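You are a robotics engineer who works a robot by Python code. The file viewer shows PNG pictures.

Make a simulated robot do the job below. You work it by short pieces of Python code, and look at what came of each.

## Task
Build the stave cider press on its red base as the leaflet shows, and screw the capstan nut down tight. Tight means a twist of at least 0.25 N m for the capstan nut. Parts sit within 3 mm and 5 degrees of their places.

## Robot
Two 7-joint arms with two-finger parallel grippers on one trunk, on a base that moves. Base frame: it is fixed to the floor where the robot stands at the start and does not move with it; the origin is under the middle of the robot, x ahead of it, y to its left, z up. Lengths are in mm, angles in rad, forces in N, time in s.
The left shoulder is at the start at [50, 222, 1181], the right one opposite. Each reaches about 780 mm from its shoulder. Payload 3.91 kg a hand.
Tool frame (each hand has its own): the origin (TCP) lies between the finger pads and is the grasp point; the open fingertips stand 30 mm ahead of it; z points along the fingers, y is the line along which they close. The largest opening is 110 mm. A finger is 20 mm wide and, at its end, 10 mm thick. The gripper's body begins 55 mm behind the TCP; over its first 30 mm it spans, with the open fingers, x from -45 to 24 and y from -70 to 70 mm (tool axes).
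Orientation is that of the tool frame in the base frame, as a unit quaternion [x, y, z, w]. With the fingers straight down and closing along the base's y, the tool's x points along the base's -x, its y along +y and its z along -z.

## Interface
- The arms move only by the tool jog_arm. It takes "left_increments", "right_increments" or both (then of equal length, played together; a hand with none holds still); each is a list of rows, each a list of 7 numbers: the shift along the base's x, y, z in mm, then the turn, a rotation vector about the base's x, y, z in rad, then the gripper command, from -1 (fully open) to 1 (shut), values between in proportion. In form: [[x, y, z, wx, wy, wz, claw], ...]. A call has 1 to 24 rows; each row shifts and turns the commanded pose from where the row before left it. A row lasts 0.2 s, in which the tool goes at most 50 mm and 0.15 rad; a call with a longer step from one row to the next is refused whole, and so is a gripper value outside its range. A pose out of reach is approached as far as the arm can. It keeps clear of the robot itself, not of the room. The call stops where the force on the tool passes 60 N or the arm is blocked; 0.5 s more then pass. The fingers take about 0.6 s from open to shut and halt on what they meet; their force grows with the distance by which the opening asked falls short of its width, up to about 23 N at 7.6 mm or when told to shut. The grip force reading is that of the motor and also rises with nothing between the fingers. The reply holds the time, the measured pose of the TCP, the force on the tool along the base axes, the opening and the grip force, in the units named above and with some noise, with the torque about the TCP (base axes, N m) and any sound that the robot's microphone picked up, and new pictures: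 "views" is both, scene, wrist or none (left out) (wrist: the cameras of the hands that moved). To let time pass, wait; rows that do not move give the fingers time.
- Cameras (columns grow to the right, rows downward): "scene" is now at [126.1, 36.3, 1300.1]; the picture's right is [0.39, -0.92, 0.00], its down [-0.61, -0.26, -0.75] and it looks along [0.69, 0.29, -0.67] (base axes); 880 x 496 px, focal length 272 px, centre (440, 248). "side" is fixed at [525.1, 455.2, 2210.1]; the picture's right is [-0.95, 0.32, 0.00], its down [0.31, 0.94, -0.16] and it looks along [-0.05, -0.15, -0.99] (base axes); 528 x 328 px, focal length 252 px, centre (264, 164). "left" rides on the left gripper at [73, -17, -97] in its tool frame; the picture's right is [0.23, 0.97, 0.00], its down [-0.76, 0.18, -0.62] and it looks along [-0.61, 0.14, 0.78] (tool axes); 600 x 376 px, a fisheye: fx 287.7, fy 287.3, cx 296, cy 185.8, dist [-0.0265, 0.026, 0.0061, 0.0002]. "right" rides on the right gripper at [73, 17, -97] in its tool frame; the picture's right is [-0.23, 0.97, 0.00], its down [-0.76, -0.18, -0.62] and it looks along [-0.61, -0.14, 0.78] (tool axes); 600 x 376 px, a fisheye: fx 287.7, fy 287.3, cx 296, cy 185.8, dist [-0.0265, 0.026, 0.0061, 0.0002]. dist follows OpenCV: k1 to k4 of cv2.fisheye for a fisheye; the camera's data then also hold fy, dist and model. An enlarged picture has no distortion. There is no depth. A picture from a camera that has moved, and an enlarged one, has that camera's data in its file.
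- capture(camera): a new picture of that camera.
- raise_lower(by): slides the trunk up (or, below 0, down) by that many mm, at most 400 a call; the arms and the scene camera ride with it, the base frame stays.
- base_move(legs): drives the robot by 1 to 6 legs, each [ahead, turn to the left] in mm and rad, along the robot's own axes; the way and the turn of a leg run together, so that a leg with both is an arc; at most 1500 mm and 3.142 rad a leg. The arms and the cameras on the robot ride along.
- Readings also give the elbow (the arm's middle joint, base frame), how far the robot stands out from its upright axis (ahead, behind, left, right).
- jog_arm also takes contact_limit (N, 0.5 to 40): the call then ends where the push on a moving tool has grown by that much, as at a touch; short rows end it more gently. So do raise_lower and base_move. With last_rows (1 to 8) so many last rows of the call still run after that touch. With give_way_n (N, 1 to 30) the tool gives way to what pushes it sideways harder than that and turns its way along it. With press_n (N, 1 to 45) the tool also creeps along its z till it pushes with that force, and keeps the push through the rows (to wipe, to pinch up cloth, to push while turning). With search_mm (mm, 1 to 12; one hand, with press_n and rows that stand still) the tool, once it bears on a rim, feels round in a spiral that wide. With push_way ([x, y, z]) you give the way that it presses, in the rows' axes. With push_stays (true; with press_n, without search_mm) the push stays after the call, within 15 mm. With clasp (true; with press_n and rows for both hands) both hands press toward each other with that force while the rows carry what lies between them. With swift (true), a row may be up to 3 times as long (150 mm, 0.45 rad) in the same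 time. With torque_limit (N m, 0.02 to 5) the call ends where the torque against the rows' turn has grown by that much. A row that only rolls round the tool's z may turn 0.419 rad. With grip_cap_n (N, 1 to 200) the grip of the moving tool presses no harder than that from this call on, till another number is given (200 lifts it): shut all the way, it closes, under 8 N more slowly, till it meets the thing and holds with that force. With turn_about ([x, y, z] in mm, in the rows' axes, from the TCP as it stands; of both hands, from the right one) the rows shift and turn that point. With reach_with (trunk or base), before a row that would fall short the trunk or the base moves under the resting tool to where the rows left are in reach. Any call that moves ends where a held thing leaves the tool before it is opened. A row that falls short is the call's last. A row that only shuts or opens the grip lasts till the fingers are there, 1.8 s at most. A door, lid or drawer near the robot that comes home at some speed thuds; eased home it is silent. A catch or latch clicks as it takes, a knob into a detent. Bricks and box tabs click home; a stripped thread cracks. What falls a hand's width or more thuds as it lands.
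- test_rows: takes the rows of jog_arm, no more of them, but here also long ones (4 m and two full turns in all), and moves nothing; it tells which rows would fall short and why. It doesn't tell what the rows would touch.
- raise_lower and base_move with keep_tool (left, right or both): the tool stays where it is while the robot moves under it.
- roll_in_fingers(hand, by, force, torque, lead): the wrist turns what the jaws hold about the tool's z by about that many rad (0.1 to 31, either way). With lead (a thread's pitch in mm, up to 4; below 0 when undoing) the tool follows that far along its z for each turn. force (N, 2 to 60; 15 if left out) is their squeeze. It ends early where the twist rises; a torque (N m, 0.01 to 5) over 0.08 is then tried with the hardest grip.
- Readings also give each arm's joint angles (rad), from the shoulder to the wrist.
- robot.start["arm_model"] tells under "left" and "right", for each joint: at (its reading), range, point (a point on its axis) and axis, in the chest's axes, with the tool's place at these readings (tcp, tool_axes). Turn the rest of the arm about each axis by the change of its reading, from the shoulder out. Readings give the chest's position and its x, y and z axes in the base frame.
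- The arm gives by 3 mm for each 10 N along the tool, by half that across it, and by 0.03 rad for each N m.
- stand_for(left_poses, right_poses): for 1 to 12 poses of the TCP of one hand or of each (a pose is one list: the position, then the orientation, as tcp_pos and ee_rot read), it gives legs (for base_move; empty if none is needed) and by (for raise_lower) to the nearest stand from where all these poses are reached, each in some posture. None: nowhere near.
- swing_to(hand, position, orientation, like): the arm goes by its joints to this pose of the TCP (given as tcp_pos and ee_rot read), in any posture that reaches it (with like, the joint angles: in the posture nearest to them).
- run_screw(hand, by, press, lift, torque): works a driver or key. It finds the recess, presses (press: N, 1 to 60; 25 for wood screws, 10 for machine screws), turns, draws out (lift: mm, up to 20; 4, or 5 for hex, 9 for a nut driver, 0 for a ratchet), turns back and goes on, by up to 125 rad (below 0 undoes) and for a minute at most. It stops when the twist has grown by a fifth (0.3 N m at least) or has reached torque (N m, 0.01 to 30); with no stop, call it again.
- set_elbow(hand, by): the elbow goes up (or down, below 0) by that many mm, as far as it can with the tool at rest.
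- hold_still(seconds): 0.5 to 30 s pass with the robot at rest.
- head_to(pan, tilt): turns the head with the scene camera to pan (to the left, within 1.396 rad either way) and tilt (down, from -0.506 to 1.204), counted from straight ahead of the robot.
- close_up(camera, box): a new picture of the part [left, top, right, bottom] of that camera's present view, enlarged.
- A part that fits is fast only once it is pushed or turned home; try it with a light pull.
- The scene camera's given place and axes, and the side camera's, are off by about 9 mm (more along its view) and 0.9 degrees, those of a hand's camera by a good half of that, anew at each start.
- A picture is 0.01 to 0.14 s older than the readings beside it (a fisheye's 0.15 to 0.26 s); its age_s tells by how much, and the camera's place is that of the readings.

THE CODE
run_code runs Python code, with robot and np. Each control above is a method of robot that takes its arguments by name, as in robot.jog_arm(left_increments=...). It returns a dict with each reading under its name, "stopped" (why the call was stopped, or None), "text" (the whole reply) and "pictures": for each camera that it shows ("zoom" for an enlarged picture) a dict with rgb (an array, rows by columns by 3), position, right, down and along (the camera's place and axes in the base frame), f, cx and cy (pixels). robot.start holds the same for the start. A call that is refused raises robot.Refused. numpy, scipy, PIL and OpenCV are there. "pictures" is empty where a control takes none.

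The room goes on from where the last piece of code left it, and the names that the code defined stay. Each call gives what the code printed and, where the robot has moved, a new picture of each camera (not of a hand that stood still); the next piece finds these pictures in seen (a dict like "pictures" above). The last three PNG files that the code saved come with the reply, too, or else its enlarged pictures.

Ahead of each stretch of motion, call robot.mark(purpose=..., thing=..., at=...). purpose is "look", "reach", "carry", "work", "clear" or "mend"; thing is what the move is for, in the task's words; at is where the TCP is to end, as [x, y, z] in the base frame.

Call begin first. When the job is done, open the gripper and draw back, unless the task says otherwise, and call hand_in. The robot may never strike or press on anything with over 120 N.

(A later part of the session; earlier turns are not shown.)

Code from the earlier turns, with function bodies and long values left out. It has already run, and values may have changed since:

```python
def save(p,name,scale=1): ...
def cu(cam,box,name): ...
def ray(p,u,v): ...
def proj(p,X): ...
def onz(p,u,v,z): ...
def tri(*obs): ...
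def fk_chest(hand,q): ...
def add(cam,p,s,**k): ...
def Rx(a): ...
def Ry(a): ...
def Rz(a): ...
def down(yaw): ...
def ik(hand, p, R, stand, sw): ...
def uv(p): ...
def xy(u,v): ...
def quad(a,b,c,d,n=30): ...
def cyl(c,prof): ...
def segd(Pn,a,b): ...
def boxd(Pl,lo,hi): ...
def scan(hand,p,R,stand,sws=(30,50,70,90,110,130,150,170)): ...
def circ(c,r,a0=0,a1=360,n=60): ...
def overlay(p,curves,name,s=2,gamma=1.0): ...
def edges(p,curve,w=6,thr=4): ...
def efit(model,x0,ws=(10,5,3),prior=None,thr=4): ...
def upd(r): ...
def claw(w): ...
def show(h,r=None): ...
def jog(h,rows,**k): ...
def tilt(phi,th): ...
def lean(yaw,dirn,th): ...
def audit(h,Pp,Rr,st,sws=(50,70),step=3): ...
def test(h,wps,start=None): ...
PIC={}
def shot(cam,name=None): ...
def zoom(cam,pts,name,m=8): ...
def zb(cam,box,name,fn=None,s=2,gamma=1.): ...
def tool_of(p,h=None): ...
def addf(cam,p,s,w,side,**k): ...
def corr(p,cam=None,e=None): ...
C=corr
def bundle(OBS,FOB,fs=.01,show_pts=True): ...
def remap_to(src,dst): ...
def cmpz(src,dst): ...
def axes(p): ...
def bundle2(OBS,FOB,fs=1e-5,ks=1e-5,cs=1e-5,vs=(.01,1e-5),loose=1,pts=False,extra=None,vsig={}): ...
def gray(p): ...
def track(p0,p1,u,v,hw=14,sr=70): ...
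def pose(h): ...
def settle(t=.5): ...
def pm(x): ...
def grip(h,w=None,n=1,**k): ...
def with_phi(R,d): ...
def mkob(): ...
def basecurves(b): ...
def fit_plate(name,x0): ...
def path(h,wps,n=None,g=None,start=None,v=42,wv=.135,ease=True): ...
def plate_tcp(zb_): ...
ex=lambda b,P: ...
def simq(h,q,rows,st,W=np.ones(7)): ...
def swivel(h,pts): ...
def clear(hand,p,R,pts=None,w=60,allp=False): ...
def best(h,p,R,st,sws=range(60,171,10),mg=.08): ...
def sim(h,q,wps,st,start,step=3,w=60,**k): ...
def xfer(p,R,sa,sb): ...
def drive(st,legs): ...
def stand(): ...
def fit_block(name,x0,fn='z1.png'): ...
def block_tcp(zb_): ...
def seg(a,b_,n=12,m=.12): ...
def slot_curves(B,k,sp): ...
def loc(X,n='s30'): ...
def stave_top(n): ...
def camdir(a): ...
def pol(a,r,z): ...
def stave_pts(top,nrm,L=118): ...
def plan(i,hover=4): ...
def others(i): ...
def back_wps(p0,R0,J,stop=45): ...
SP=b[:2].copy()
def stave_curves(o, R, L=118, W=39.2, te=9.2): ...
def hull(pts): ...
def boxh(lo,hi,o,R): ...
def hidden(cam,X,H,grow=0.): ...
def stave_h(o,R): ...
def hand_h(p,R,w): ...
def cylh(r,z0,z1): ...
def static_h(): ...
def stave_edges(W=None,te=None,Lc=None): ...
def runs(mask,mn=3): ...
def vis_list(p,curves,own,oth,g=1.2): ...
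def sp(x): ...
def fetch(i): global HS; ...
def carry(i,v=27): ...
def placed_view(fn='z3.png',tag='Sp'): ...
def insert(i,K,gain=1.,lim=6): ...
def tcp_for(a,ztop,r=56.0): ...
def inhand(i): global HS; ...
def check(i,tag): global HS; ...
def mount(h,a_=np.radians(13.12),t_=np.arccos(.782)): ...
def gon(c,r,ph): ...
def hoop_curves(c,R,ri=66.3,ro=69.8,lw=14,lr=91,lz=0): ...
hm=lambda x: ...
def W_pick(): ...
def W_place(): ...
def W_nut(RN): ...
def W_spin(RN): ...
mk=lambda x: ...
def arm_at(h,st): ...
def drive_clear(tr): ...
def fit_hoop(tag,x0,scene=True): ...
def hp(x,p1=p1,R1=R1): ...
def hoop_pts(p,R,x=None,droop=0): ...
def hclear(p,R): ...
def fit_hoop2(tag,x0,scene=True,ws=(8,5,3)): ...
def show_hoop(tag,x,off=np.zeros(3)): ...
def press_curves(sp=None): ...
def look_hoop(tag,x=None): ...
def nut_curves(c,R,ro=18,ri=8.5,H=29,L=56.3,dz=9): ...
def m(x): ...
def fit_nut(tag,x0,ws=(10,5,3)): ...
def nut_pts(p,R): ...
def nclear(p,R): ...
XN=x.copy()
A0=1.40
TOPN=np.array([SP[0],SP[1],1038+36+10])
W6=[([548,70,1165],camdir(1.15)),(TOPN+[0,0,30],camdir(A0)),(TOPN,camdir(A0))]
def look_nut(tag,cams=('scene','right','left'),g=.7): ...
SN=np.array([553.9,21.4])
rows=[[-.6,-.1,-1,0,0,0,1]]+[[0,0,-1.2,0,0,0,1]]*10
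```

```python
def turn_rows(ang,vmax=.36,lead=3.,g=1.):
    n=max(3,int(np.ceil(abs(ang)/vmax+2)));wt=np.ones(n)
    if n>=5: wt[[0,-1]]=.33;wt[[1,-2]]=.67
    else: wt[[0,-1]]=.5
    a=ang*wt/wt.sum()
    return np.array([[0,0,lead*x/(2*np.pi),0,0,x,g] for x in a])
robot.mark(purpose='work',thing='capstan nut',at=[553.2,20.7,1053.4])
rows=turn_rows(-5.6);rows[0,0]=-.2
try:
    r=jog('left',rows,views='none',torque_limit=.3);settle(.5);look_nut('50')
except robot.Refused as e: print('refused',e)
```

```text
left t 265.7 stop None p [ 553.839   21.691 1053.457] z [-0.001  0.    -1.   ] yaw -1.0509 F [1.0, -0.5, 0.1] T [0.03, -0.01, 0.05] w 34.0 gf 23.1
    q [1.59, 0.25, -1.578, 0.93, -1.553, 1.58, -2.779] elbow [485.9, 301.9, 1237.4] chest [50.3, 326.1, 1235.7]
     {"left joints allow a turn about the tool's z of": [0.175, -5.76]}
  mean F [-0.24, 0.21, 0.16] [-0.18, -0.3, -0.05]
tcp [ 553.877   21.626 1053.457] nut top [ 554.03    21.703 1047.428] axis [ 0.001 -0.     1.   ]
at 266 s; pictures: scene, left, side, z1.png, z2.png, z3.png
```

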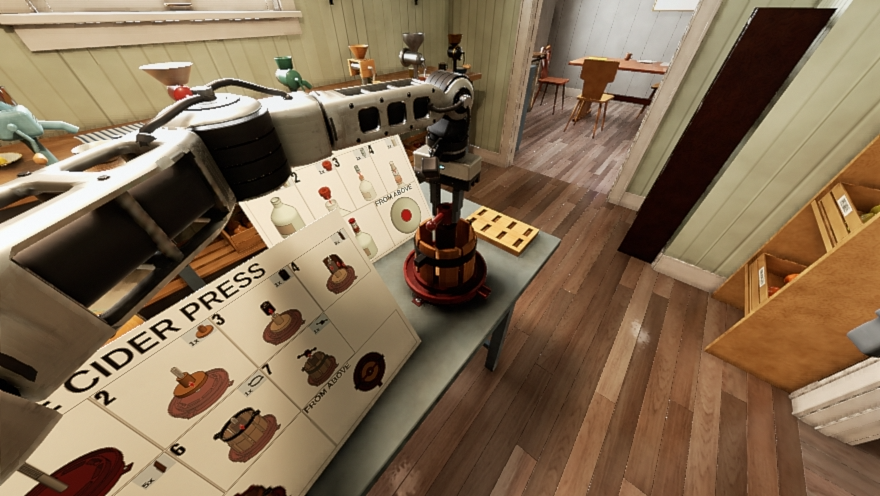

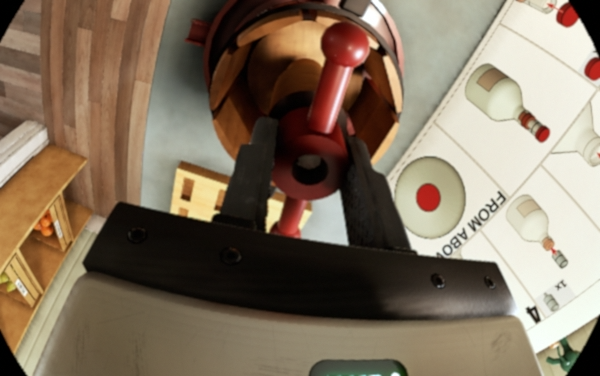

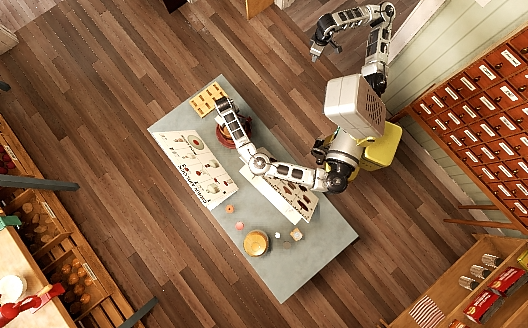

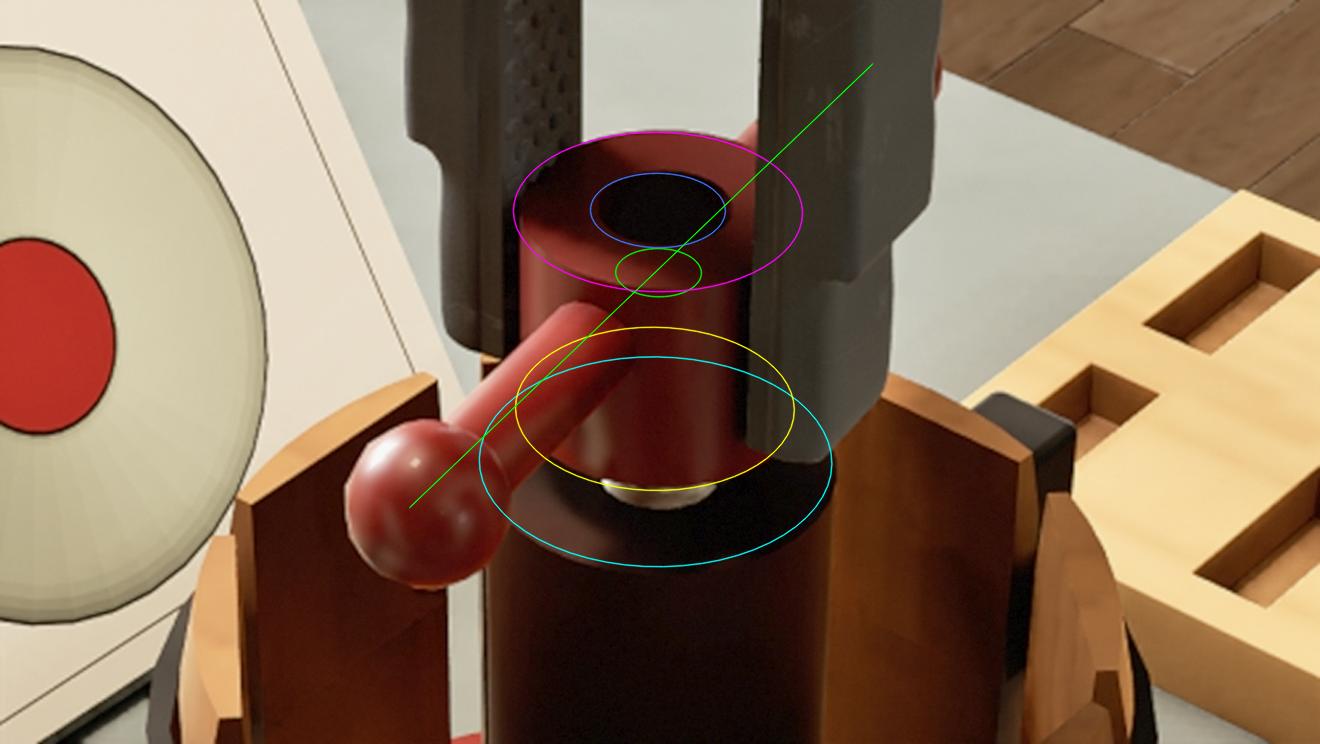

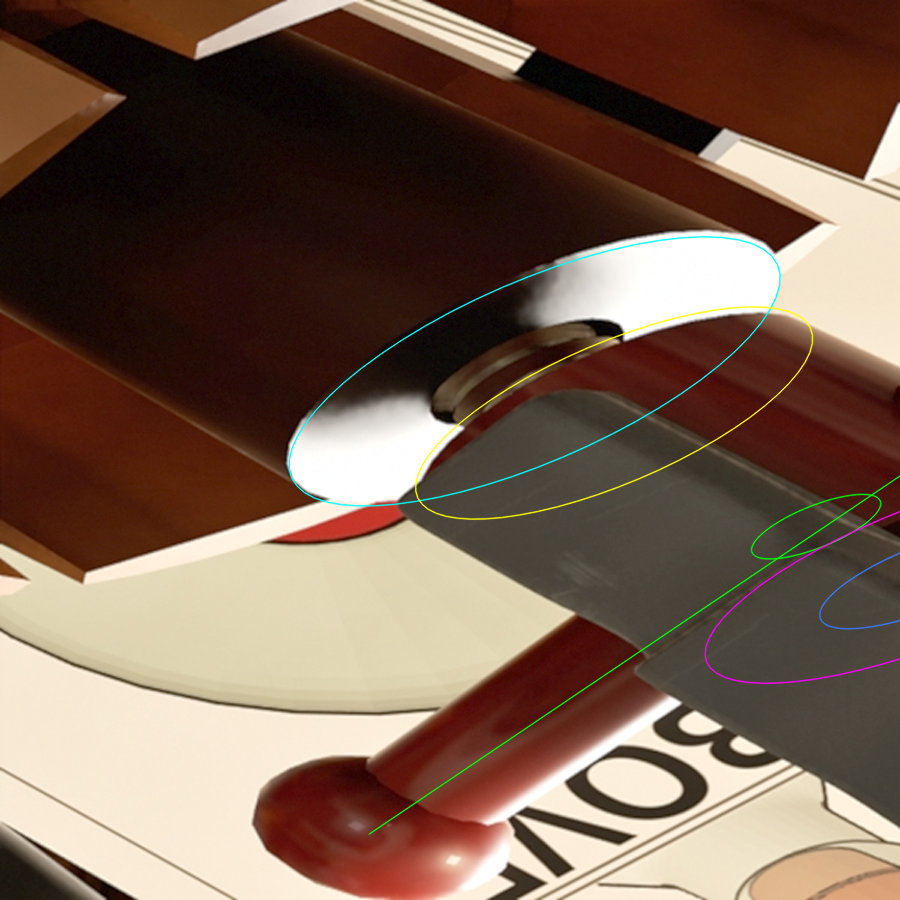

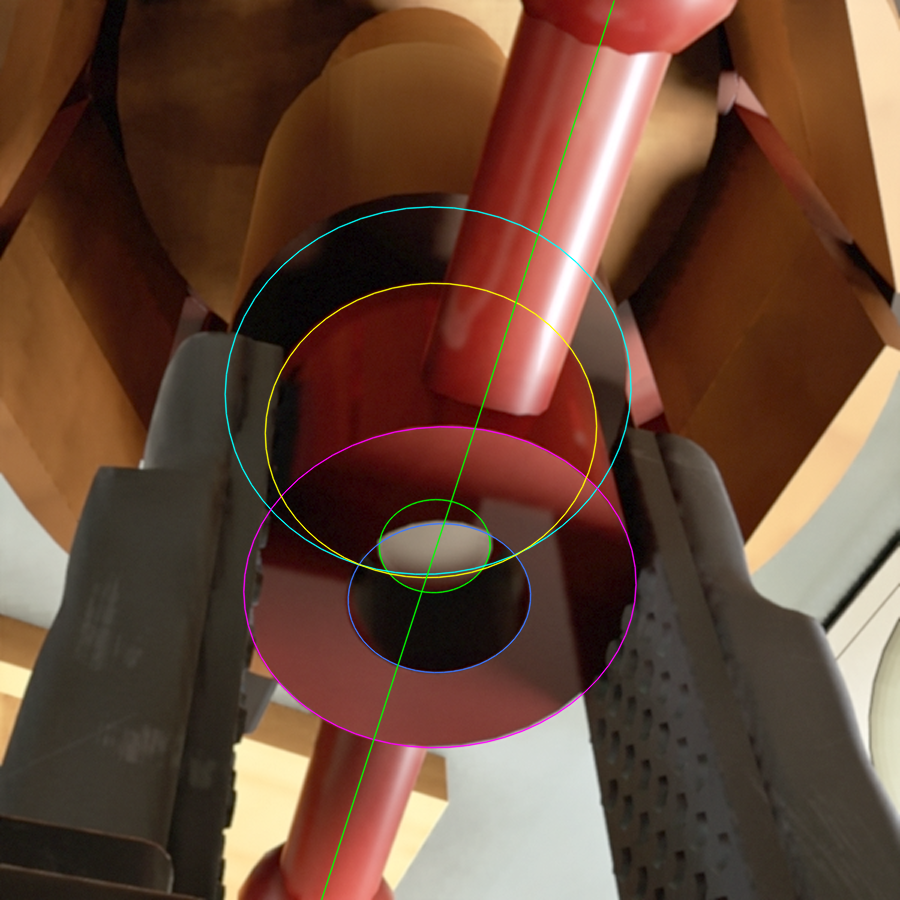

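```python
ps=C(PIC['S50']);pr=C(PIC['R50'])
def gam(p,g): 
    d=dict(p);d['rgb']=(255*(p['rgb']/255.)**g).astype('uint8');return d
ps=gam(ps,.5)
aS=np.degrees(np.arctan2(*(ps['position'][:2]-SP[:2])[::-1]));aR=np.degrees(np.arctan2(*(pr['position'][:2]-SP[:2])[::-1]));print(aS,aR)
nb=np.array([554.0,21.6,1017.5])
def m(x):
    b0=nb+x[:3]
    return [(ps,circ(nb+x[4:7]+[0,0,29.9],8.4)),(ps,circ(nb+x[4:7]+[0,0,29.9],18,aS-60,aS+35,30)),(ps,circ(nb+x[4:7]+[0,0,29.9],18,aS+145,aS+210,30)),(ps,circ(nb+x[4:7],18,aS-18,aS+18,20)),(ps,circ(b0+x[4:7],x[3],aS-80,aS-10,30)),(ps,circ(b0+x[4:7],x[3],aS+80,aS+110,10)),
            (pr,circ(nb+x[7:10],18,aR-75,aR+35,40)),(pr,circ(b0+x[7:10],x[3],aR-120,aR-30,30)),(pr,circ(b0+x[7:10],x[3],aR+45,aR+120,30))]
xg=efit(m,[-1,0,-9.4,23,0,0,0.5,0,0,1],ws=(10,5,3),thr=1.5,prior=lambda x:np.tile(np.r_[x[:2]/1,x[4:10]/1.5]/4,16))
cv=m(xg);overlay(ps,[c for p,c in cv if p is ps],'z1.png',1.5,1);overlay(pr,[c for p,c in cv if p is pr],'z2.png',1.5,.8)
```

```text
149.46158282019456 -170.97240908149777
  fit n 408 med 0.22 x [-0.868  0.475 -9.332 22.999  0.616 -1.234 -0.407 -1.312 -0.567  1.333]
at 266 s; pictures: z1.png, z2.png
```

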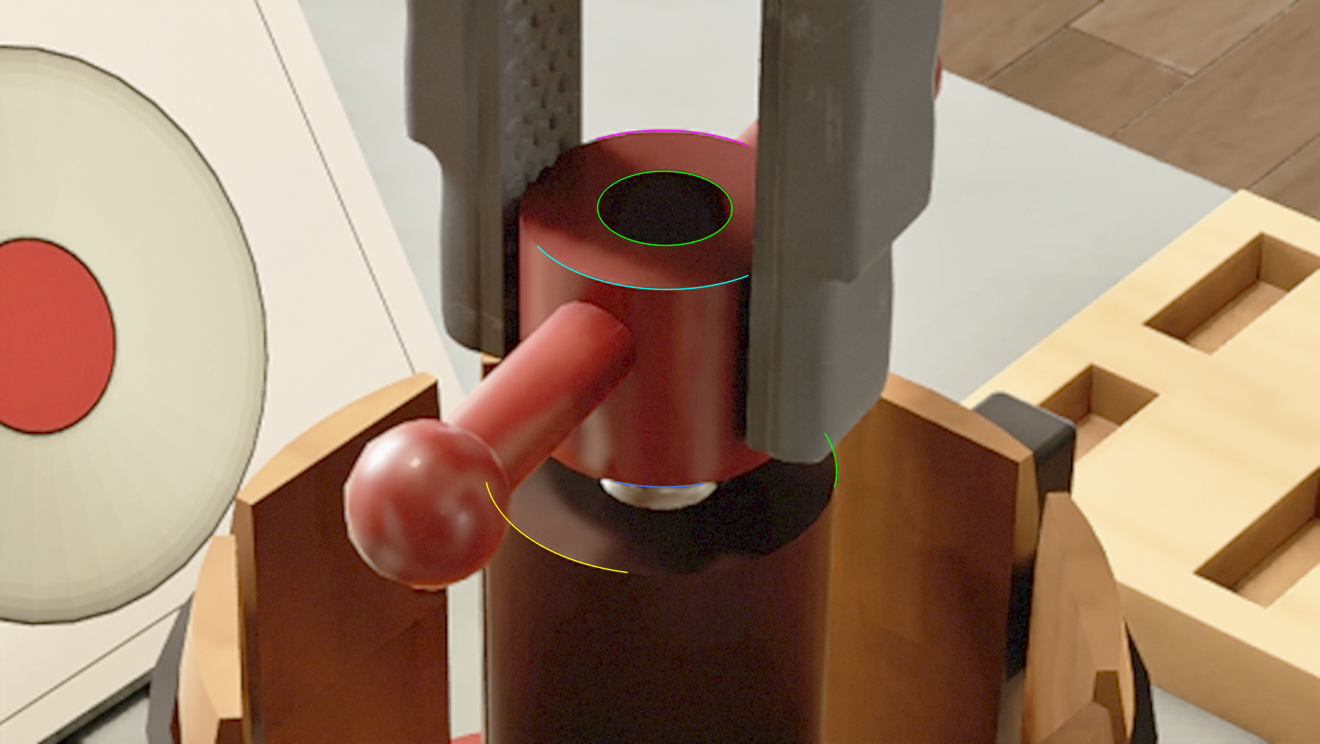

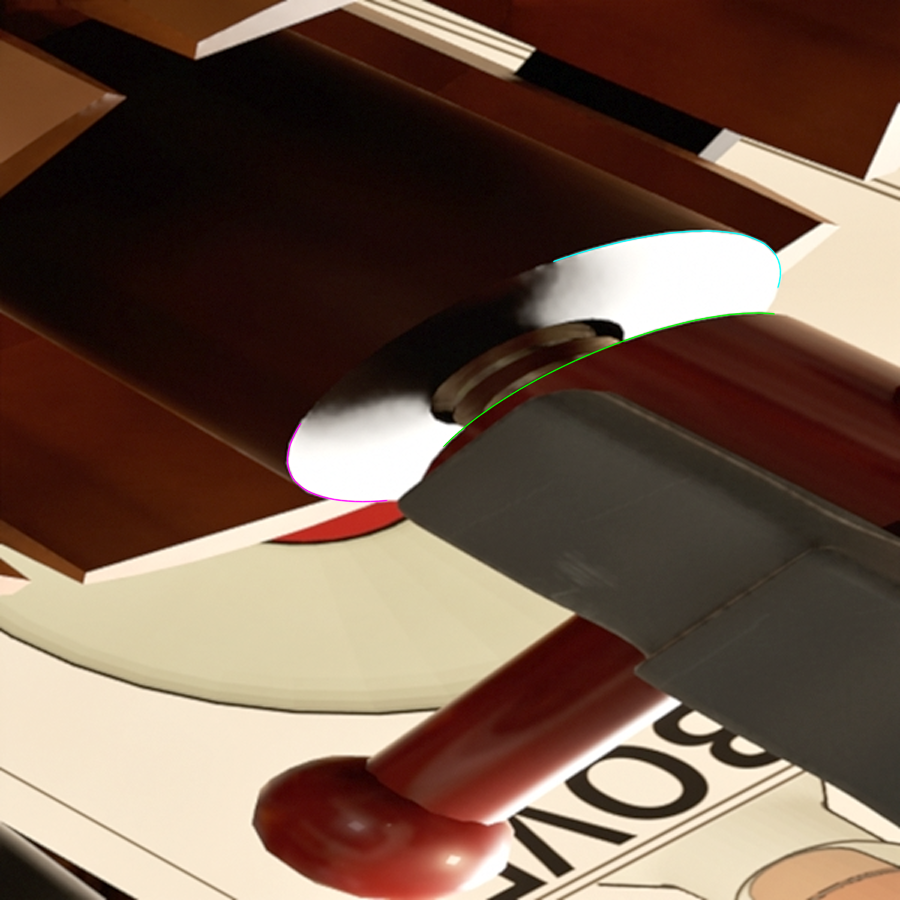

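```python
NUT={'a':float(np.arctan2(pose('left')[1][1,0],pose('left')[1][0,0])),'top':1047.43,'left':19.54}
def back_rows(B,up=31,dn=28,w=52):
    g=claw(w);head=[(.32*up,.03),(.44*up,.12),(.24*up,.28)];tail=[(0,.28),(-.25*dn,.12),(-.47*dn,.02),(-.28*dn,0)]
    rest=B-.85;n=int(np.ceil(rest/.41))
    return np.array([[0,0,0,0,0,0,g]]+[[0,0,dz,0,0,a,g] for dz,a in head+[(0,rest/n)]*n+tail])
def phi():
    R=pose('left')[1];return (NUT['a']-np.arctan2(R[1,0],R[0,0])+np.pi/2)%np.pi-np.pi/2
def look2(tag,cams=('scene','left'),g=.7):
    p1,R1=pose('left');c=np.array([553.7,21.2,NUT['top']]);print('tcp',p1,'phi',round(phi(),3),NUT)
    cv=[circ([553.0,21.7,1008.1],23)]+nut_curves(c,Rz(NUT['a']),18,8.4,30,L=76)
    pts=np.concatenate([circ([SP[0],SP[1],1000],40),circ(c,50)])
    for i,cam in enumerate(cams):
        p=C(zoom(cam,pts,cam[0].upper()+tag,m=4));overlay(p,cv,'z%d.png'%(i+1),1.5,g)
print(NUT)
rows=back_rows(5.72);print(len(rows));print(robot.test_rows(left_increments=rows.round(5).tolist())['text'])
robot.mark(purpose='work',thing='capstan nut',at=[553.4,21.0,1056.4])
try:
    r=jog('left',rows,views='none');look2('51')
except robot.Refused as e: print('refused',e)
```

```text
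{'a': 2.091367775668016, 'top': 1047.43, 'left': 19.54}
20
every row is in reach
refused row 4 steps farther than a row can; nothing moved
at 266 s; pictures: scene, side
```

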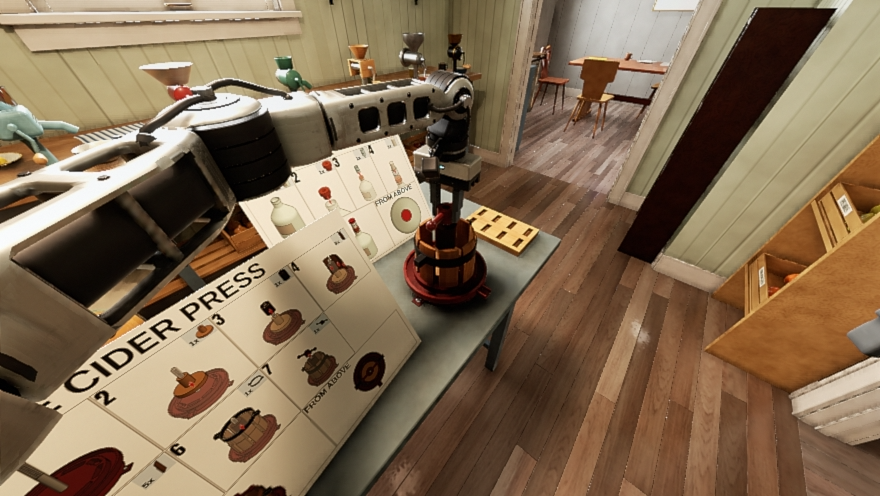

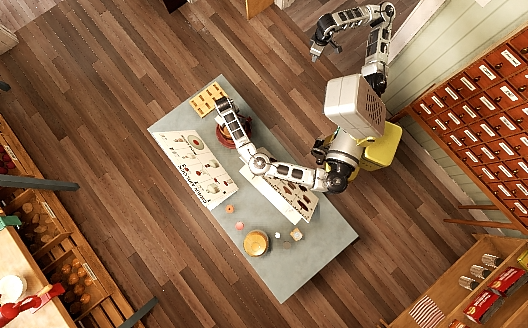

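```python
def back_rows(B,up=31,dn=28,w=52):
    g=claw(w);head=[(.32*up,.02),(.44*up,.06),(.24*up,.145),(0,.3)];tail=[(0,.3),(-.25*dn,.13),(-.47*dn,.02),(-.28*dn,0)]
    rest=B-sum(a for _,a in head+tail);n=int(np.ceil(rest/.41))
    return np.array([[0,0,0,0,0,0,g]]+[[0,0,dz,0,0,a,g] for dz,a in head+[(0,rest/n)]*n+tail])
rows=back_rows(5.72)
try:
    r=jog('left',rows,views='none');look2('51')
except robot.Refused as e: print('refused',e)
```

```text
left t 271.1 stop None p [ 556.054   20.575 1055.641] z [-0.001 -0.005 -1.   ] yaw -1.6138 F [0.8, -0.3, 0.6] T [-0.03, 0.04, -0.03] w 52.1 gf 0.0
    q [1.634, 0.25, -1.669, 0.932, -1.471, 1.538, 2.939] elbow [488.4, 302.0, 1250.9] chest [50.3, 326.1, 1235.6]
     {"left joints allow a turn about the tool's z of": [5.934, 0.0]}
tcp [ 556.054   20.575 1055.641] phi 0.564 {'a': 2.091367775668016, 'top': 1047.43, 'left': 19.54}
at 271 s; pictures: scene, left, side, z1.png, z2.png
```

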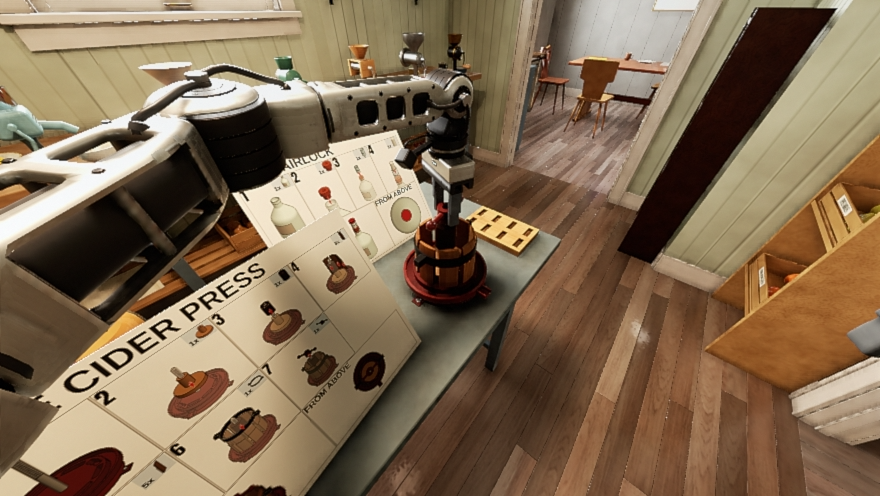

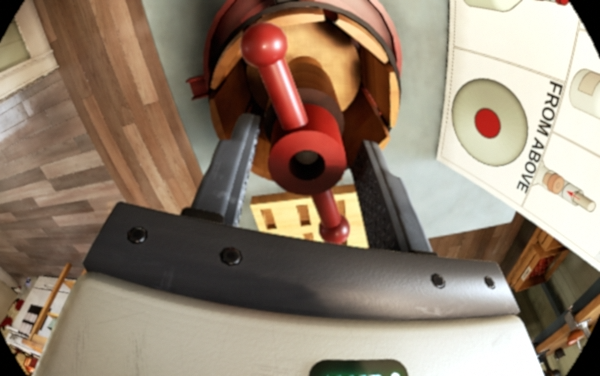

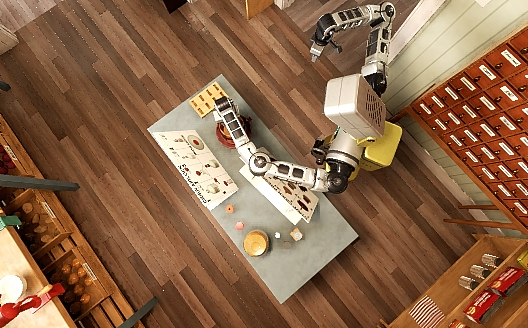

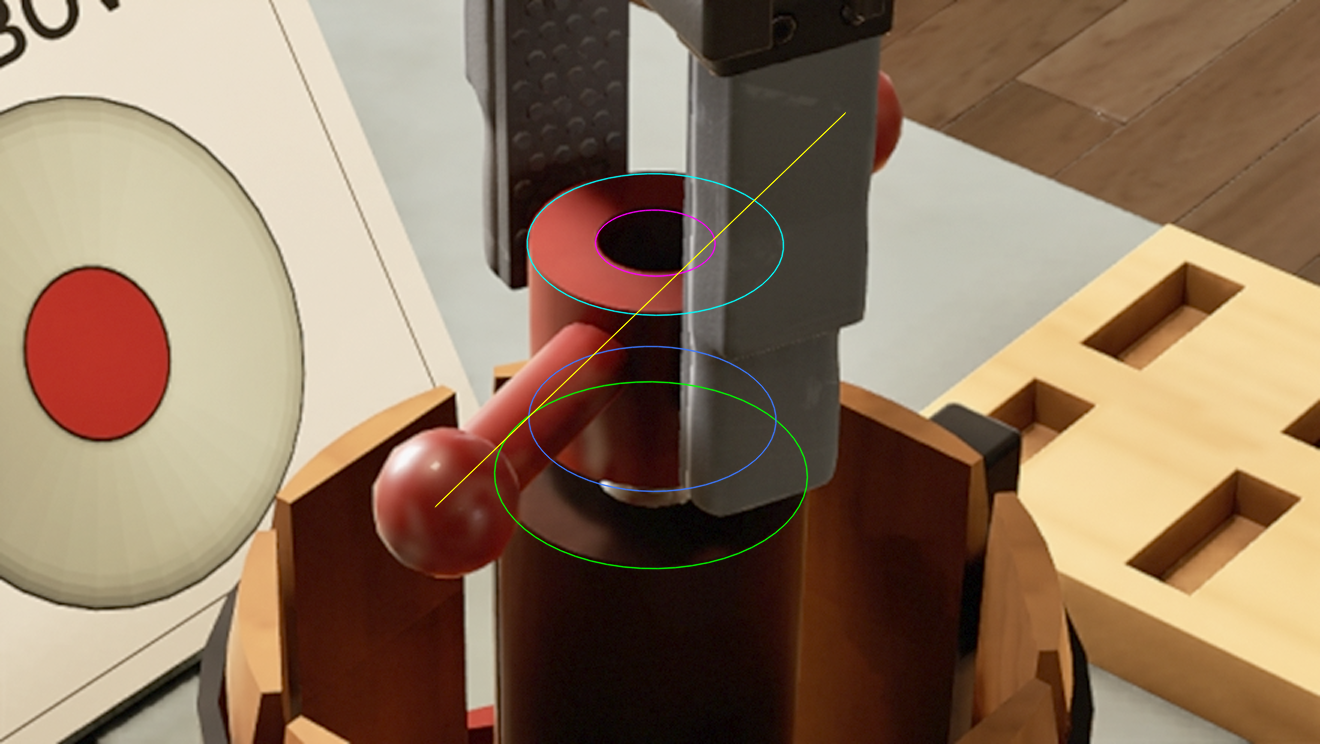

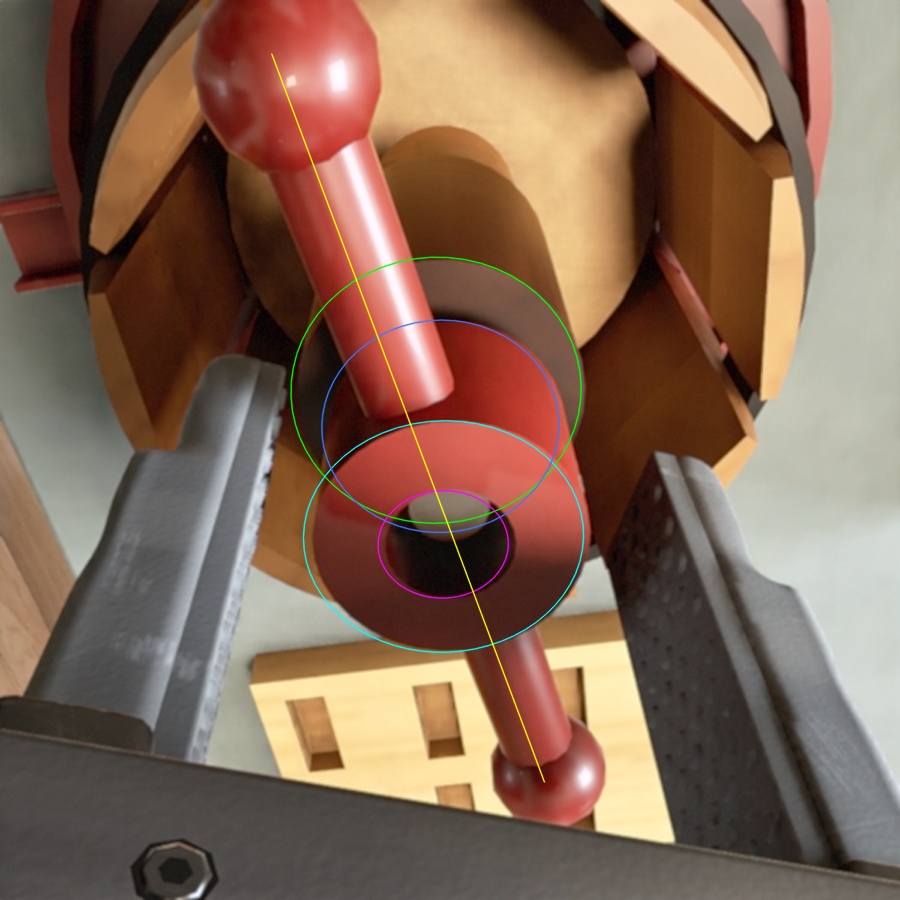

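```python
print(pose('left')[0]);x=fit_nut('52',[0,0,8.5],ws=(14,7,3))
```

```text
[ 556.054   20.575 1055.641]
  fit n 120 med 0.29 x [ 0.22  -1.228  9.178]
centre [ 554.828   20.804 1046.463]
at 271 s; pictures: z1.png
```

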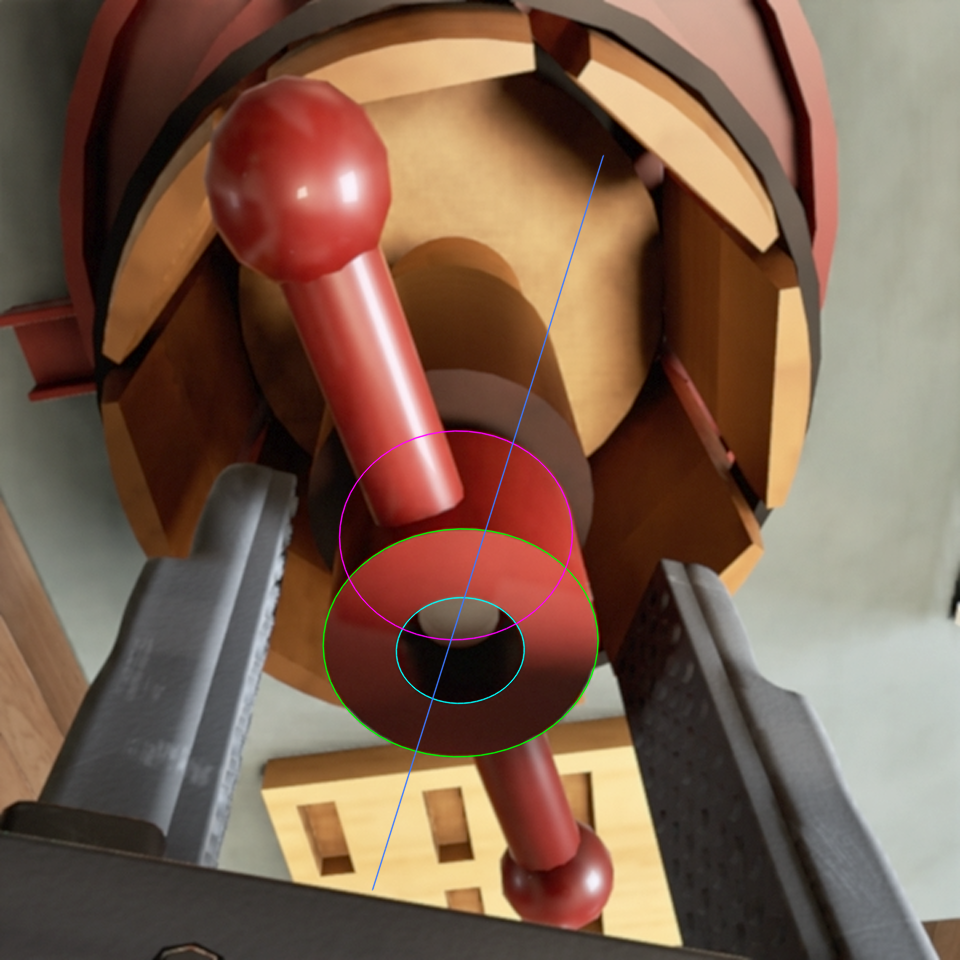

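```python
def yaw_(): 
    R=pose('left')[1];return np.arctan2(R[1,0],R[0,0])
def stroke(ang,tl=.3,vmax=.38):
    r=grip('left',None,views='none');F=np.array(r['left_contact_force'])
    if r['stopped'] or abs(r['left_gripper_width']-34)>1 or np.linalg.norm(F)>12: print('check');return r
    z0=pose('left')[0][2];y0=yaw_();j0=r['left_joint angles'][6]
    rows=turn_rows(-ang,vmax)
    if np.linalg.norm(F[:2])>3: rows[0,:2]=.12*F[:2]
    r=jog('left',rows,views='none',torque_limit=tl)
    dj=r['left_joint angles'][6]-j0;d=yaw_()-y0;d+=2*np.pi*round((dj-d)/(2*np.pi))
    NUT['a']+=d;NUT['left']+=d;NUT['top']+=3*d/2/np.pi;print('turned',round(d,3),'dz',round(pose('left')[0][2]-z0,2));return r
r=stroke(5.83);look2('53')
```

```text
left t 272.0 stop None p [ 554.846   20.359 1056.084] z [-0.002 -0.003 -1.   ] yaw -1.6137 F [-2.2, 2.1, -0.6] T [0.02, 0.0, 0.06] w 34.4 gf 23.1
    q [1.634, 0.248, -1.667, 0.927, -1.47, 1.539, 2.936] elbow [490.2, 300.0, 1252.5] chest [50.0, 326.3, 1235.6]
     {'left_mean force': [-1.69, 1.03, -0.11], 'right_mean force': [-0.3, 0.14, 0.16], "left joints allow a turn about the tool's z of": [5.934, 0.0]}
left t 276.0 stop None p [ 554.375   21.179 1053.139] z [ 0.    -0.001 -1.   ] yaw -1.163 F [-1.1, -0.1, -0.1] T [-0.05, 0.02, 0.02] w 34.0 gf 22.2
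    q [1.588, 0.253, -1.58, 0.934, -1.553, 1.578, -2.89] elbow [488.8, 302.4, 1239.3] chest [50.3, 326.1, 1235.6]
     {"left joints allow a turn about the tool's z of": [0.0, -5.934]}
turned -5.832 dz -2.94
tcp [ 554.375   21.179 1053.139] phi 0.563 {'a': np.float64(-3.741071646666004), 'top': np.float64(1044.6452153069545), 'left': np.float64(13.70756057766598)}
at 276 s; pictures: scene, left, side, z1.png, z2.png
```

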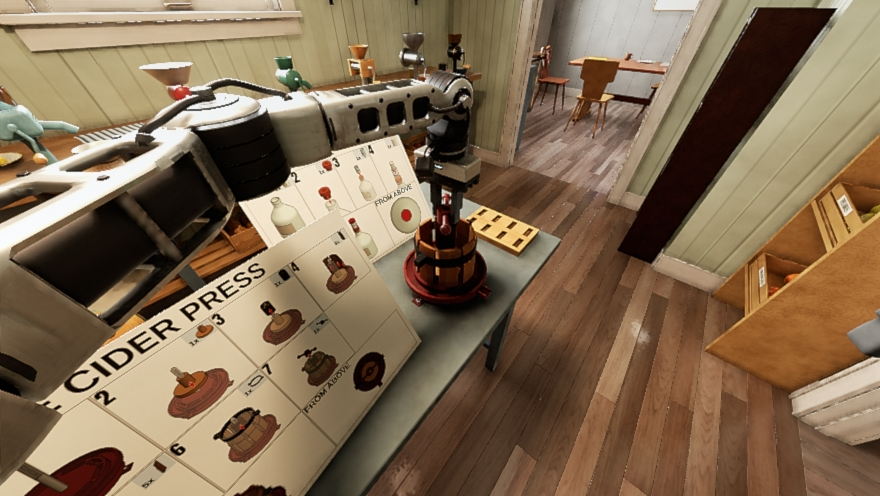

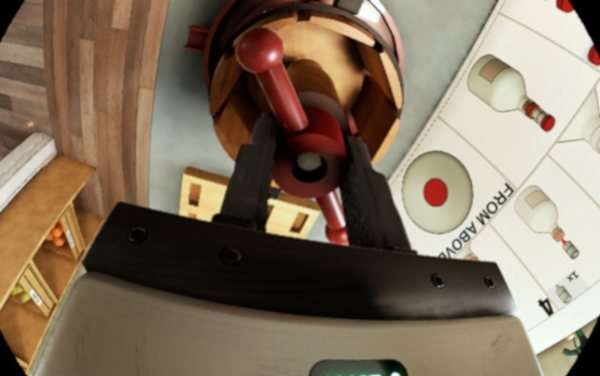

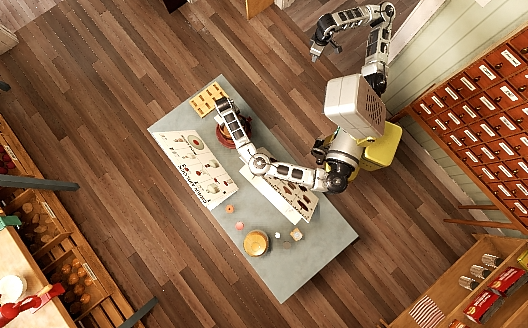

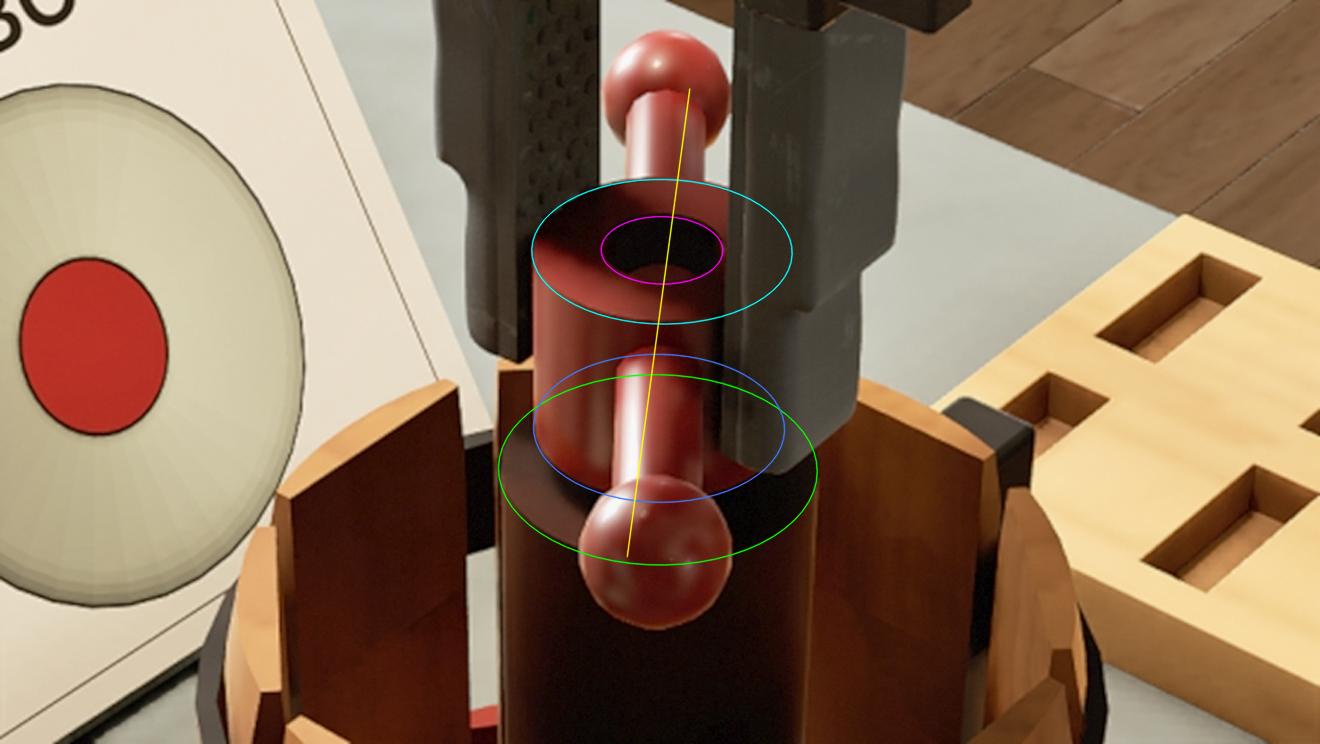

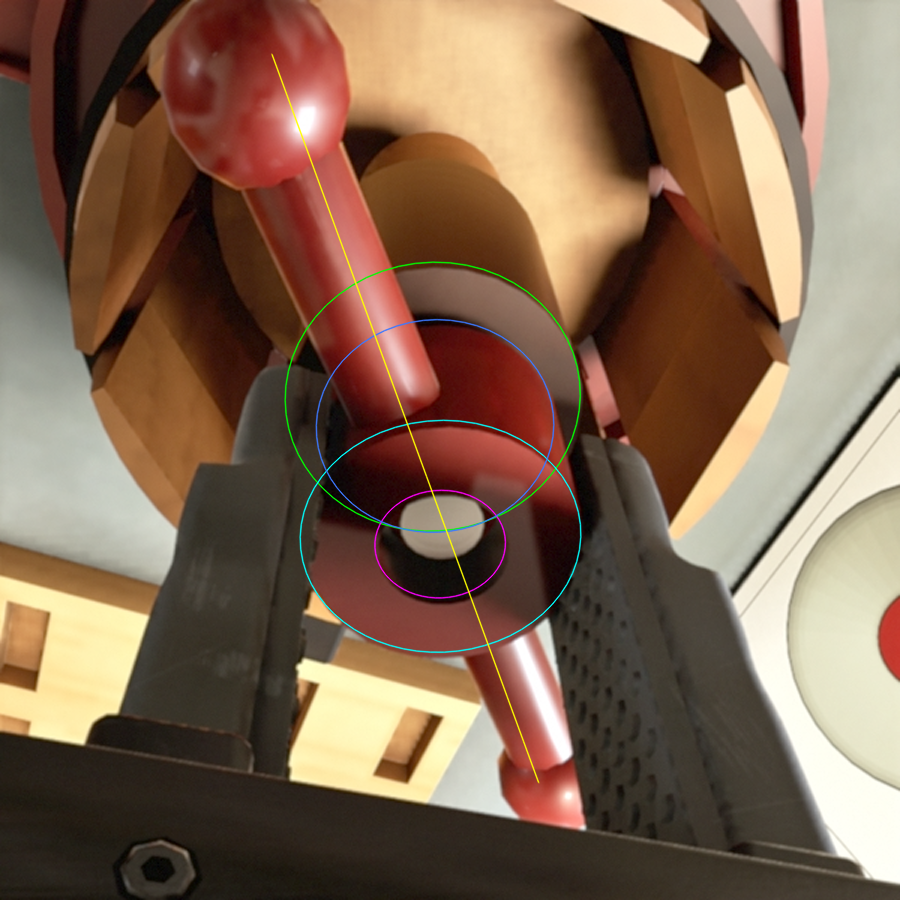

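```python
NUT['a']+=.045;NUT['left']+=.045
robot.mark(purpose='work',thing='capstan nut',at=[553.9,21.2,1051.2])
B=np.pi+phi()+.5;print(B)
r=jog('left',back_rows(B,28,28),views='none');p1=pose('left')[0]
if not r['stopped'] and np.linalg.norm(p1[:2]-[553.8,21.2])<3.2 and abs(phi())<.56 and np.linalg.norm(r['left_contact_force'])<3:
    r=stroke(B)
look2('54')
```

```text
4.250085644455422
left t 280.4 stop None p [ 554.833   20.46  1051.157] z [-0.004 -0.003 -1.   ] yaw 3.092 F [-0.6, -0.1, -0.8] T [-0.01, -0.04, 0.0] w 52.3 gf 0.1
    q [1.635, 0.248, -1.681, 0.93, -1.461, 1.529, 1.361] elbow [489.8, 302.5, 1249.9] chest [49.9, 327.9, 1233.7]
     {"left joints allow a turn about the tool's z of": [4.363, -1.571]}
left t 281.0 stop None p [ 554.832   20.841 1051.132] z [-0.004 -0.001 -1.   ] yaw 3.0917 F [-0.3, 0.7, -0.4] T [-0.05, -0.06, 0.0] w 35.0 gf 23.1
    q [1.635, 0.248, -1.681, 0.93, -1.461, 1.531, 1.361] elbow [489.8, 302.5, 1249.9] chest [49.9, 328.0, 1233.7]
     {'left_mean force': [-0.08, 0.27, -0.19], 'right_mean force': [0.26, 0.31, 0.08], "left joints allow a turn about the tool's z of": [4.363, -1.571]}
left t 284.2 stop None p [ 554.881   21.346 1049.526] z [ 0.004 -0.002 -1.   ] yaw -1.1579 F [-0.3, -0.7, 0.3] T [-0.03, -0.02, 0.08] w 35.0 gf 23.1
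    q [1.595, 0.251, -1.6, 0.937, -1.541, 1.564, -2.882] elbow [490.3, 304.1, 1241.8] chest [49.9, 327.9, 1233.7]
     {"left joints allow a turn about the tool's z of": [0.0, -5.934]}
turned -4.25 dz -1.61
tcp [ 554.881   21.346 1049.526] phi -0.505 {'a': np.float64(-7.945693246414898), 'top': np.float64(1042.616170455344), 'left': np.float64(9.502938977917086)}
at 284 s; pictures: scene, left, side, z1.png, z2.png
```

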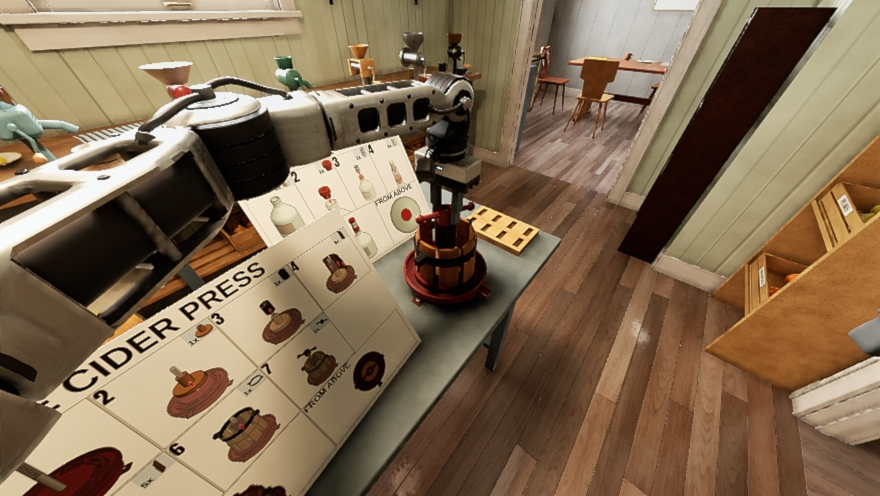

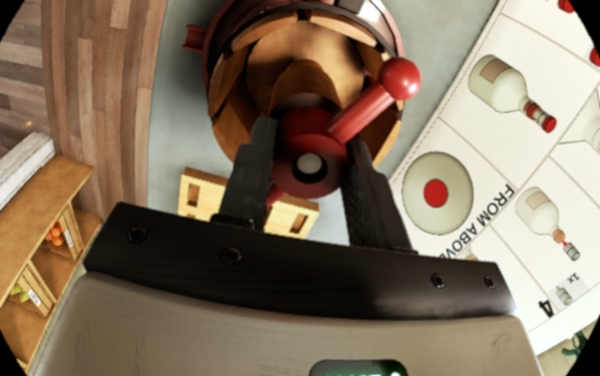

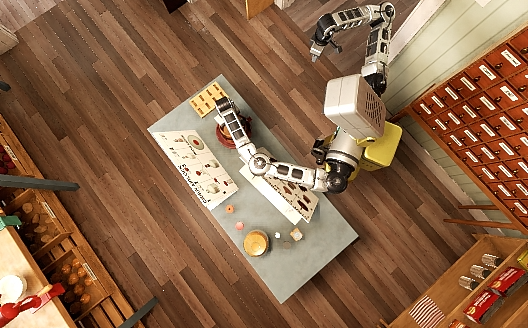

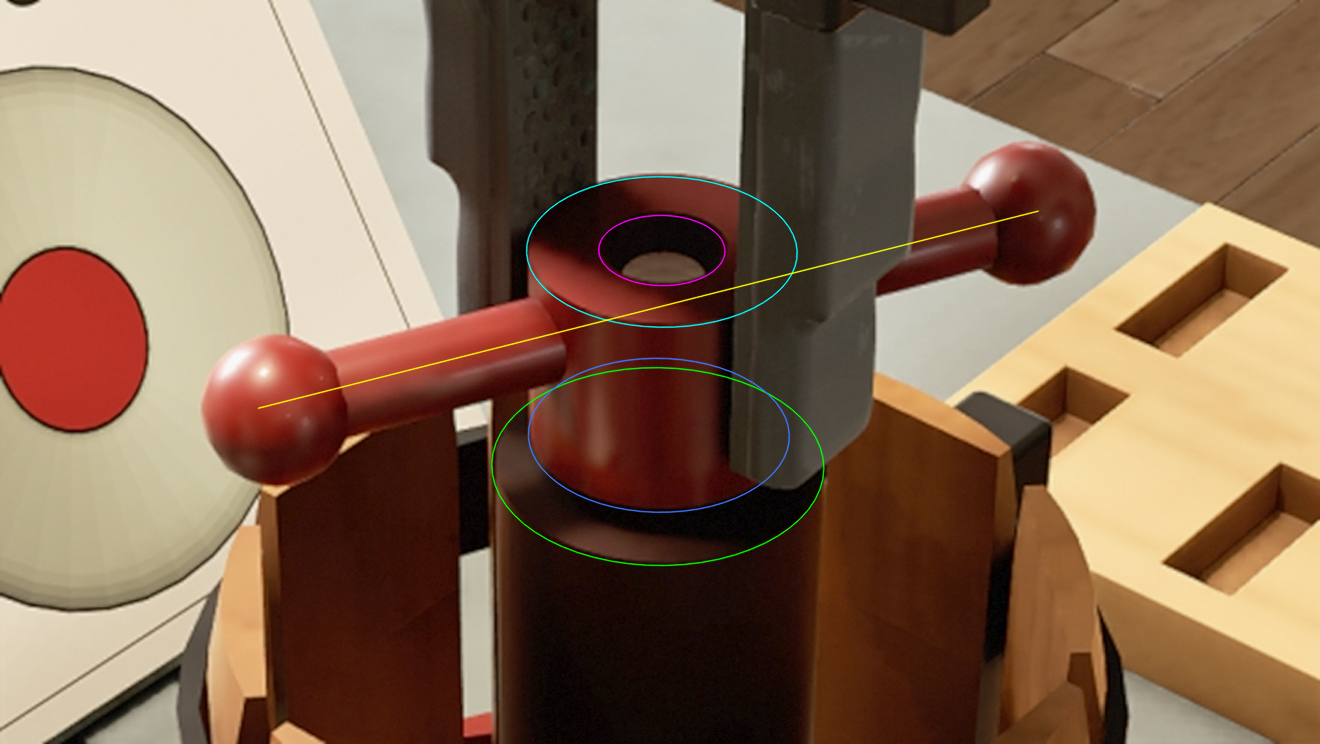

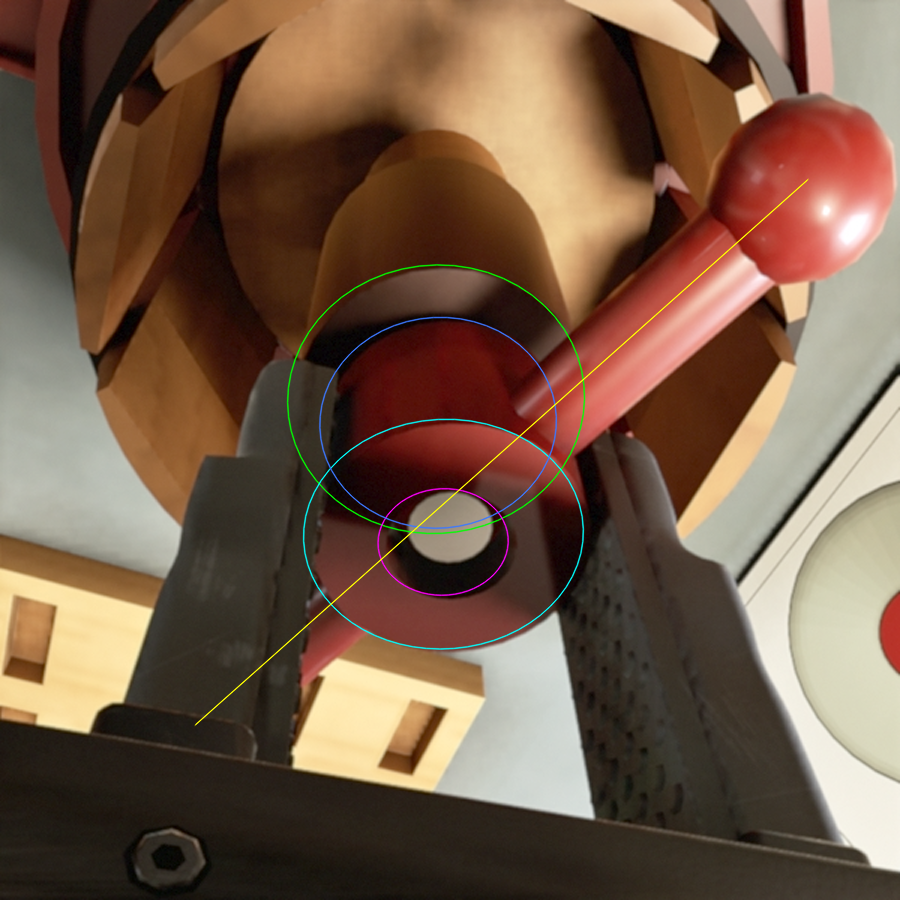

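```python
robot.mark(purpose='work',thing='capstan nut',at=[554.,21.2,1048.7])
B=5.8
r=jog('left',back_rows(B,30,28),views='none');p1=pose('left')[0]
if not r['stopped'] and np.linalg.norm(p1[:2]-[554,21.2])<3.2 and abs(phi())<.56 and np.linalg.norm(r['left_contact_force'])<3:
    r=stroke(B)
look2('55',cams=('scene','left','right'))
```

```text
left t 289.1 stop None p [ 554.021   22.902 1051.842] z [ 0.003 -0.003 -1.   ] yaw -1.6427 F [-0.7, -0.8, -0.3] T [0.01, -0.02, 0.02] w 51.9 gf 0.1
    q [1.669, 0.25, -1.754, 0.946, -1.401, 1.496, 2.915] elbow [484.4, 304.8, 1260.8] chest [49.0, 327.1, 1233.7]
     {"left joints allow a turn about the tool's z of": [5.934, 0.0]}
left t 289.6 stop None p [ 554.524   22.758 1051.689] z [ 0.004 -0.003 -1.   ] yaw -1.6428 F [0.1, 0.5, 0.6] T [0.01, 0.1, -0.02] w 34.0 gf 22.5
    q [1.669, 0.25, -1.754, 0.946, -1.403, 1.494, 2.913] elbow [484.4, 304.8, 1260.8] chest [49.0, 327.1, 1233.7]
     {'left_mean force': [0.19, -0.14, -0.08], 'right_mean force': [0.04, 0.0, -0.37], "left joints allow a turn about the tool's z of": [5.934, 0.0]}
left t 293.6 stop None p [ 554.074   21.216 1050.559] z [ 0.004 -0.003 -1.   ] yaw -1.165 F [0.3, -3.2, 2.2] T [0.06, 0.0, 0.04] w 34.0 gf 22.7
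    q [1.595, 0.257, -1.604, 0.944, -1.538, 1.559, -2.885] elbow [490.9, 306.3, 1240.5] chest [48.8, 326.9, 1233.7]
     {"left joints allow a turn about the tool's z of": [0.0, -5.934]}
turned -5.805 dz -1.13
tcp [ 554.074   21.216 1050.559] phi -0.02 {'a': np.float64(-13.751148570982107), 'top': np.float64(1039.8442697199318), 'left': np.float64(3.6974836533498774)}
at 294 s; pictures: scene, side, z1.png, z2.png, z3.png
```

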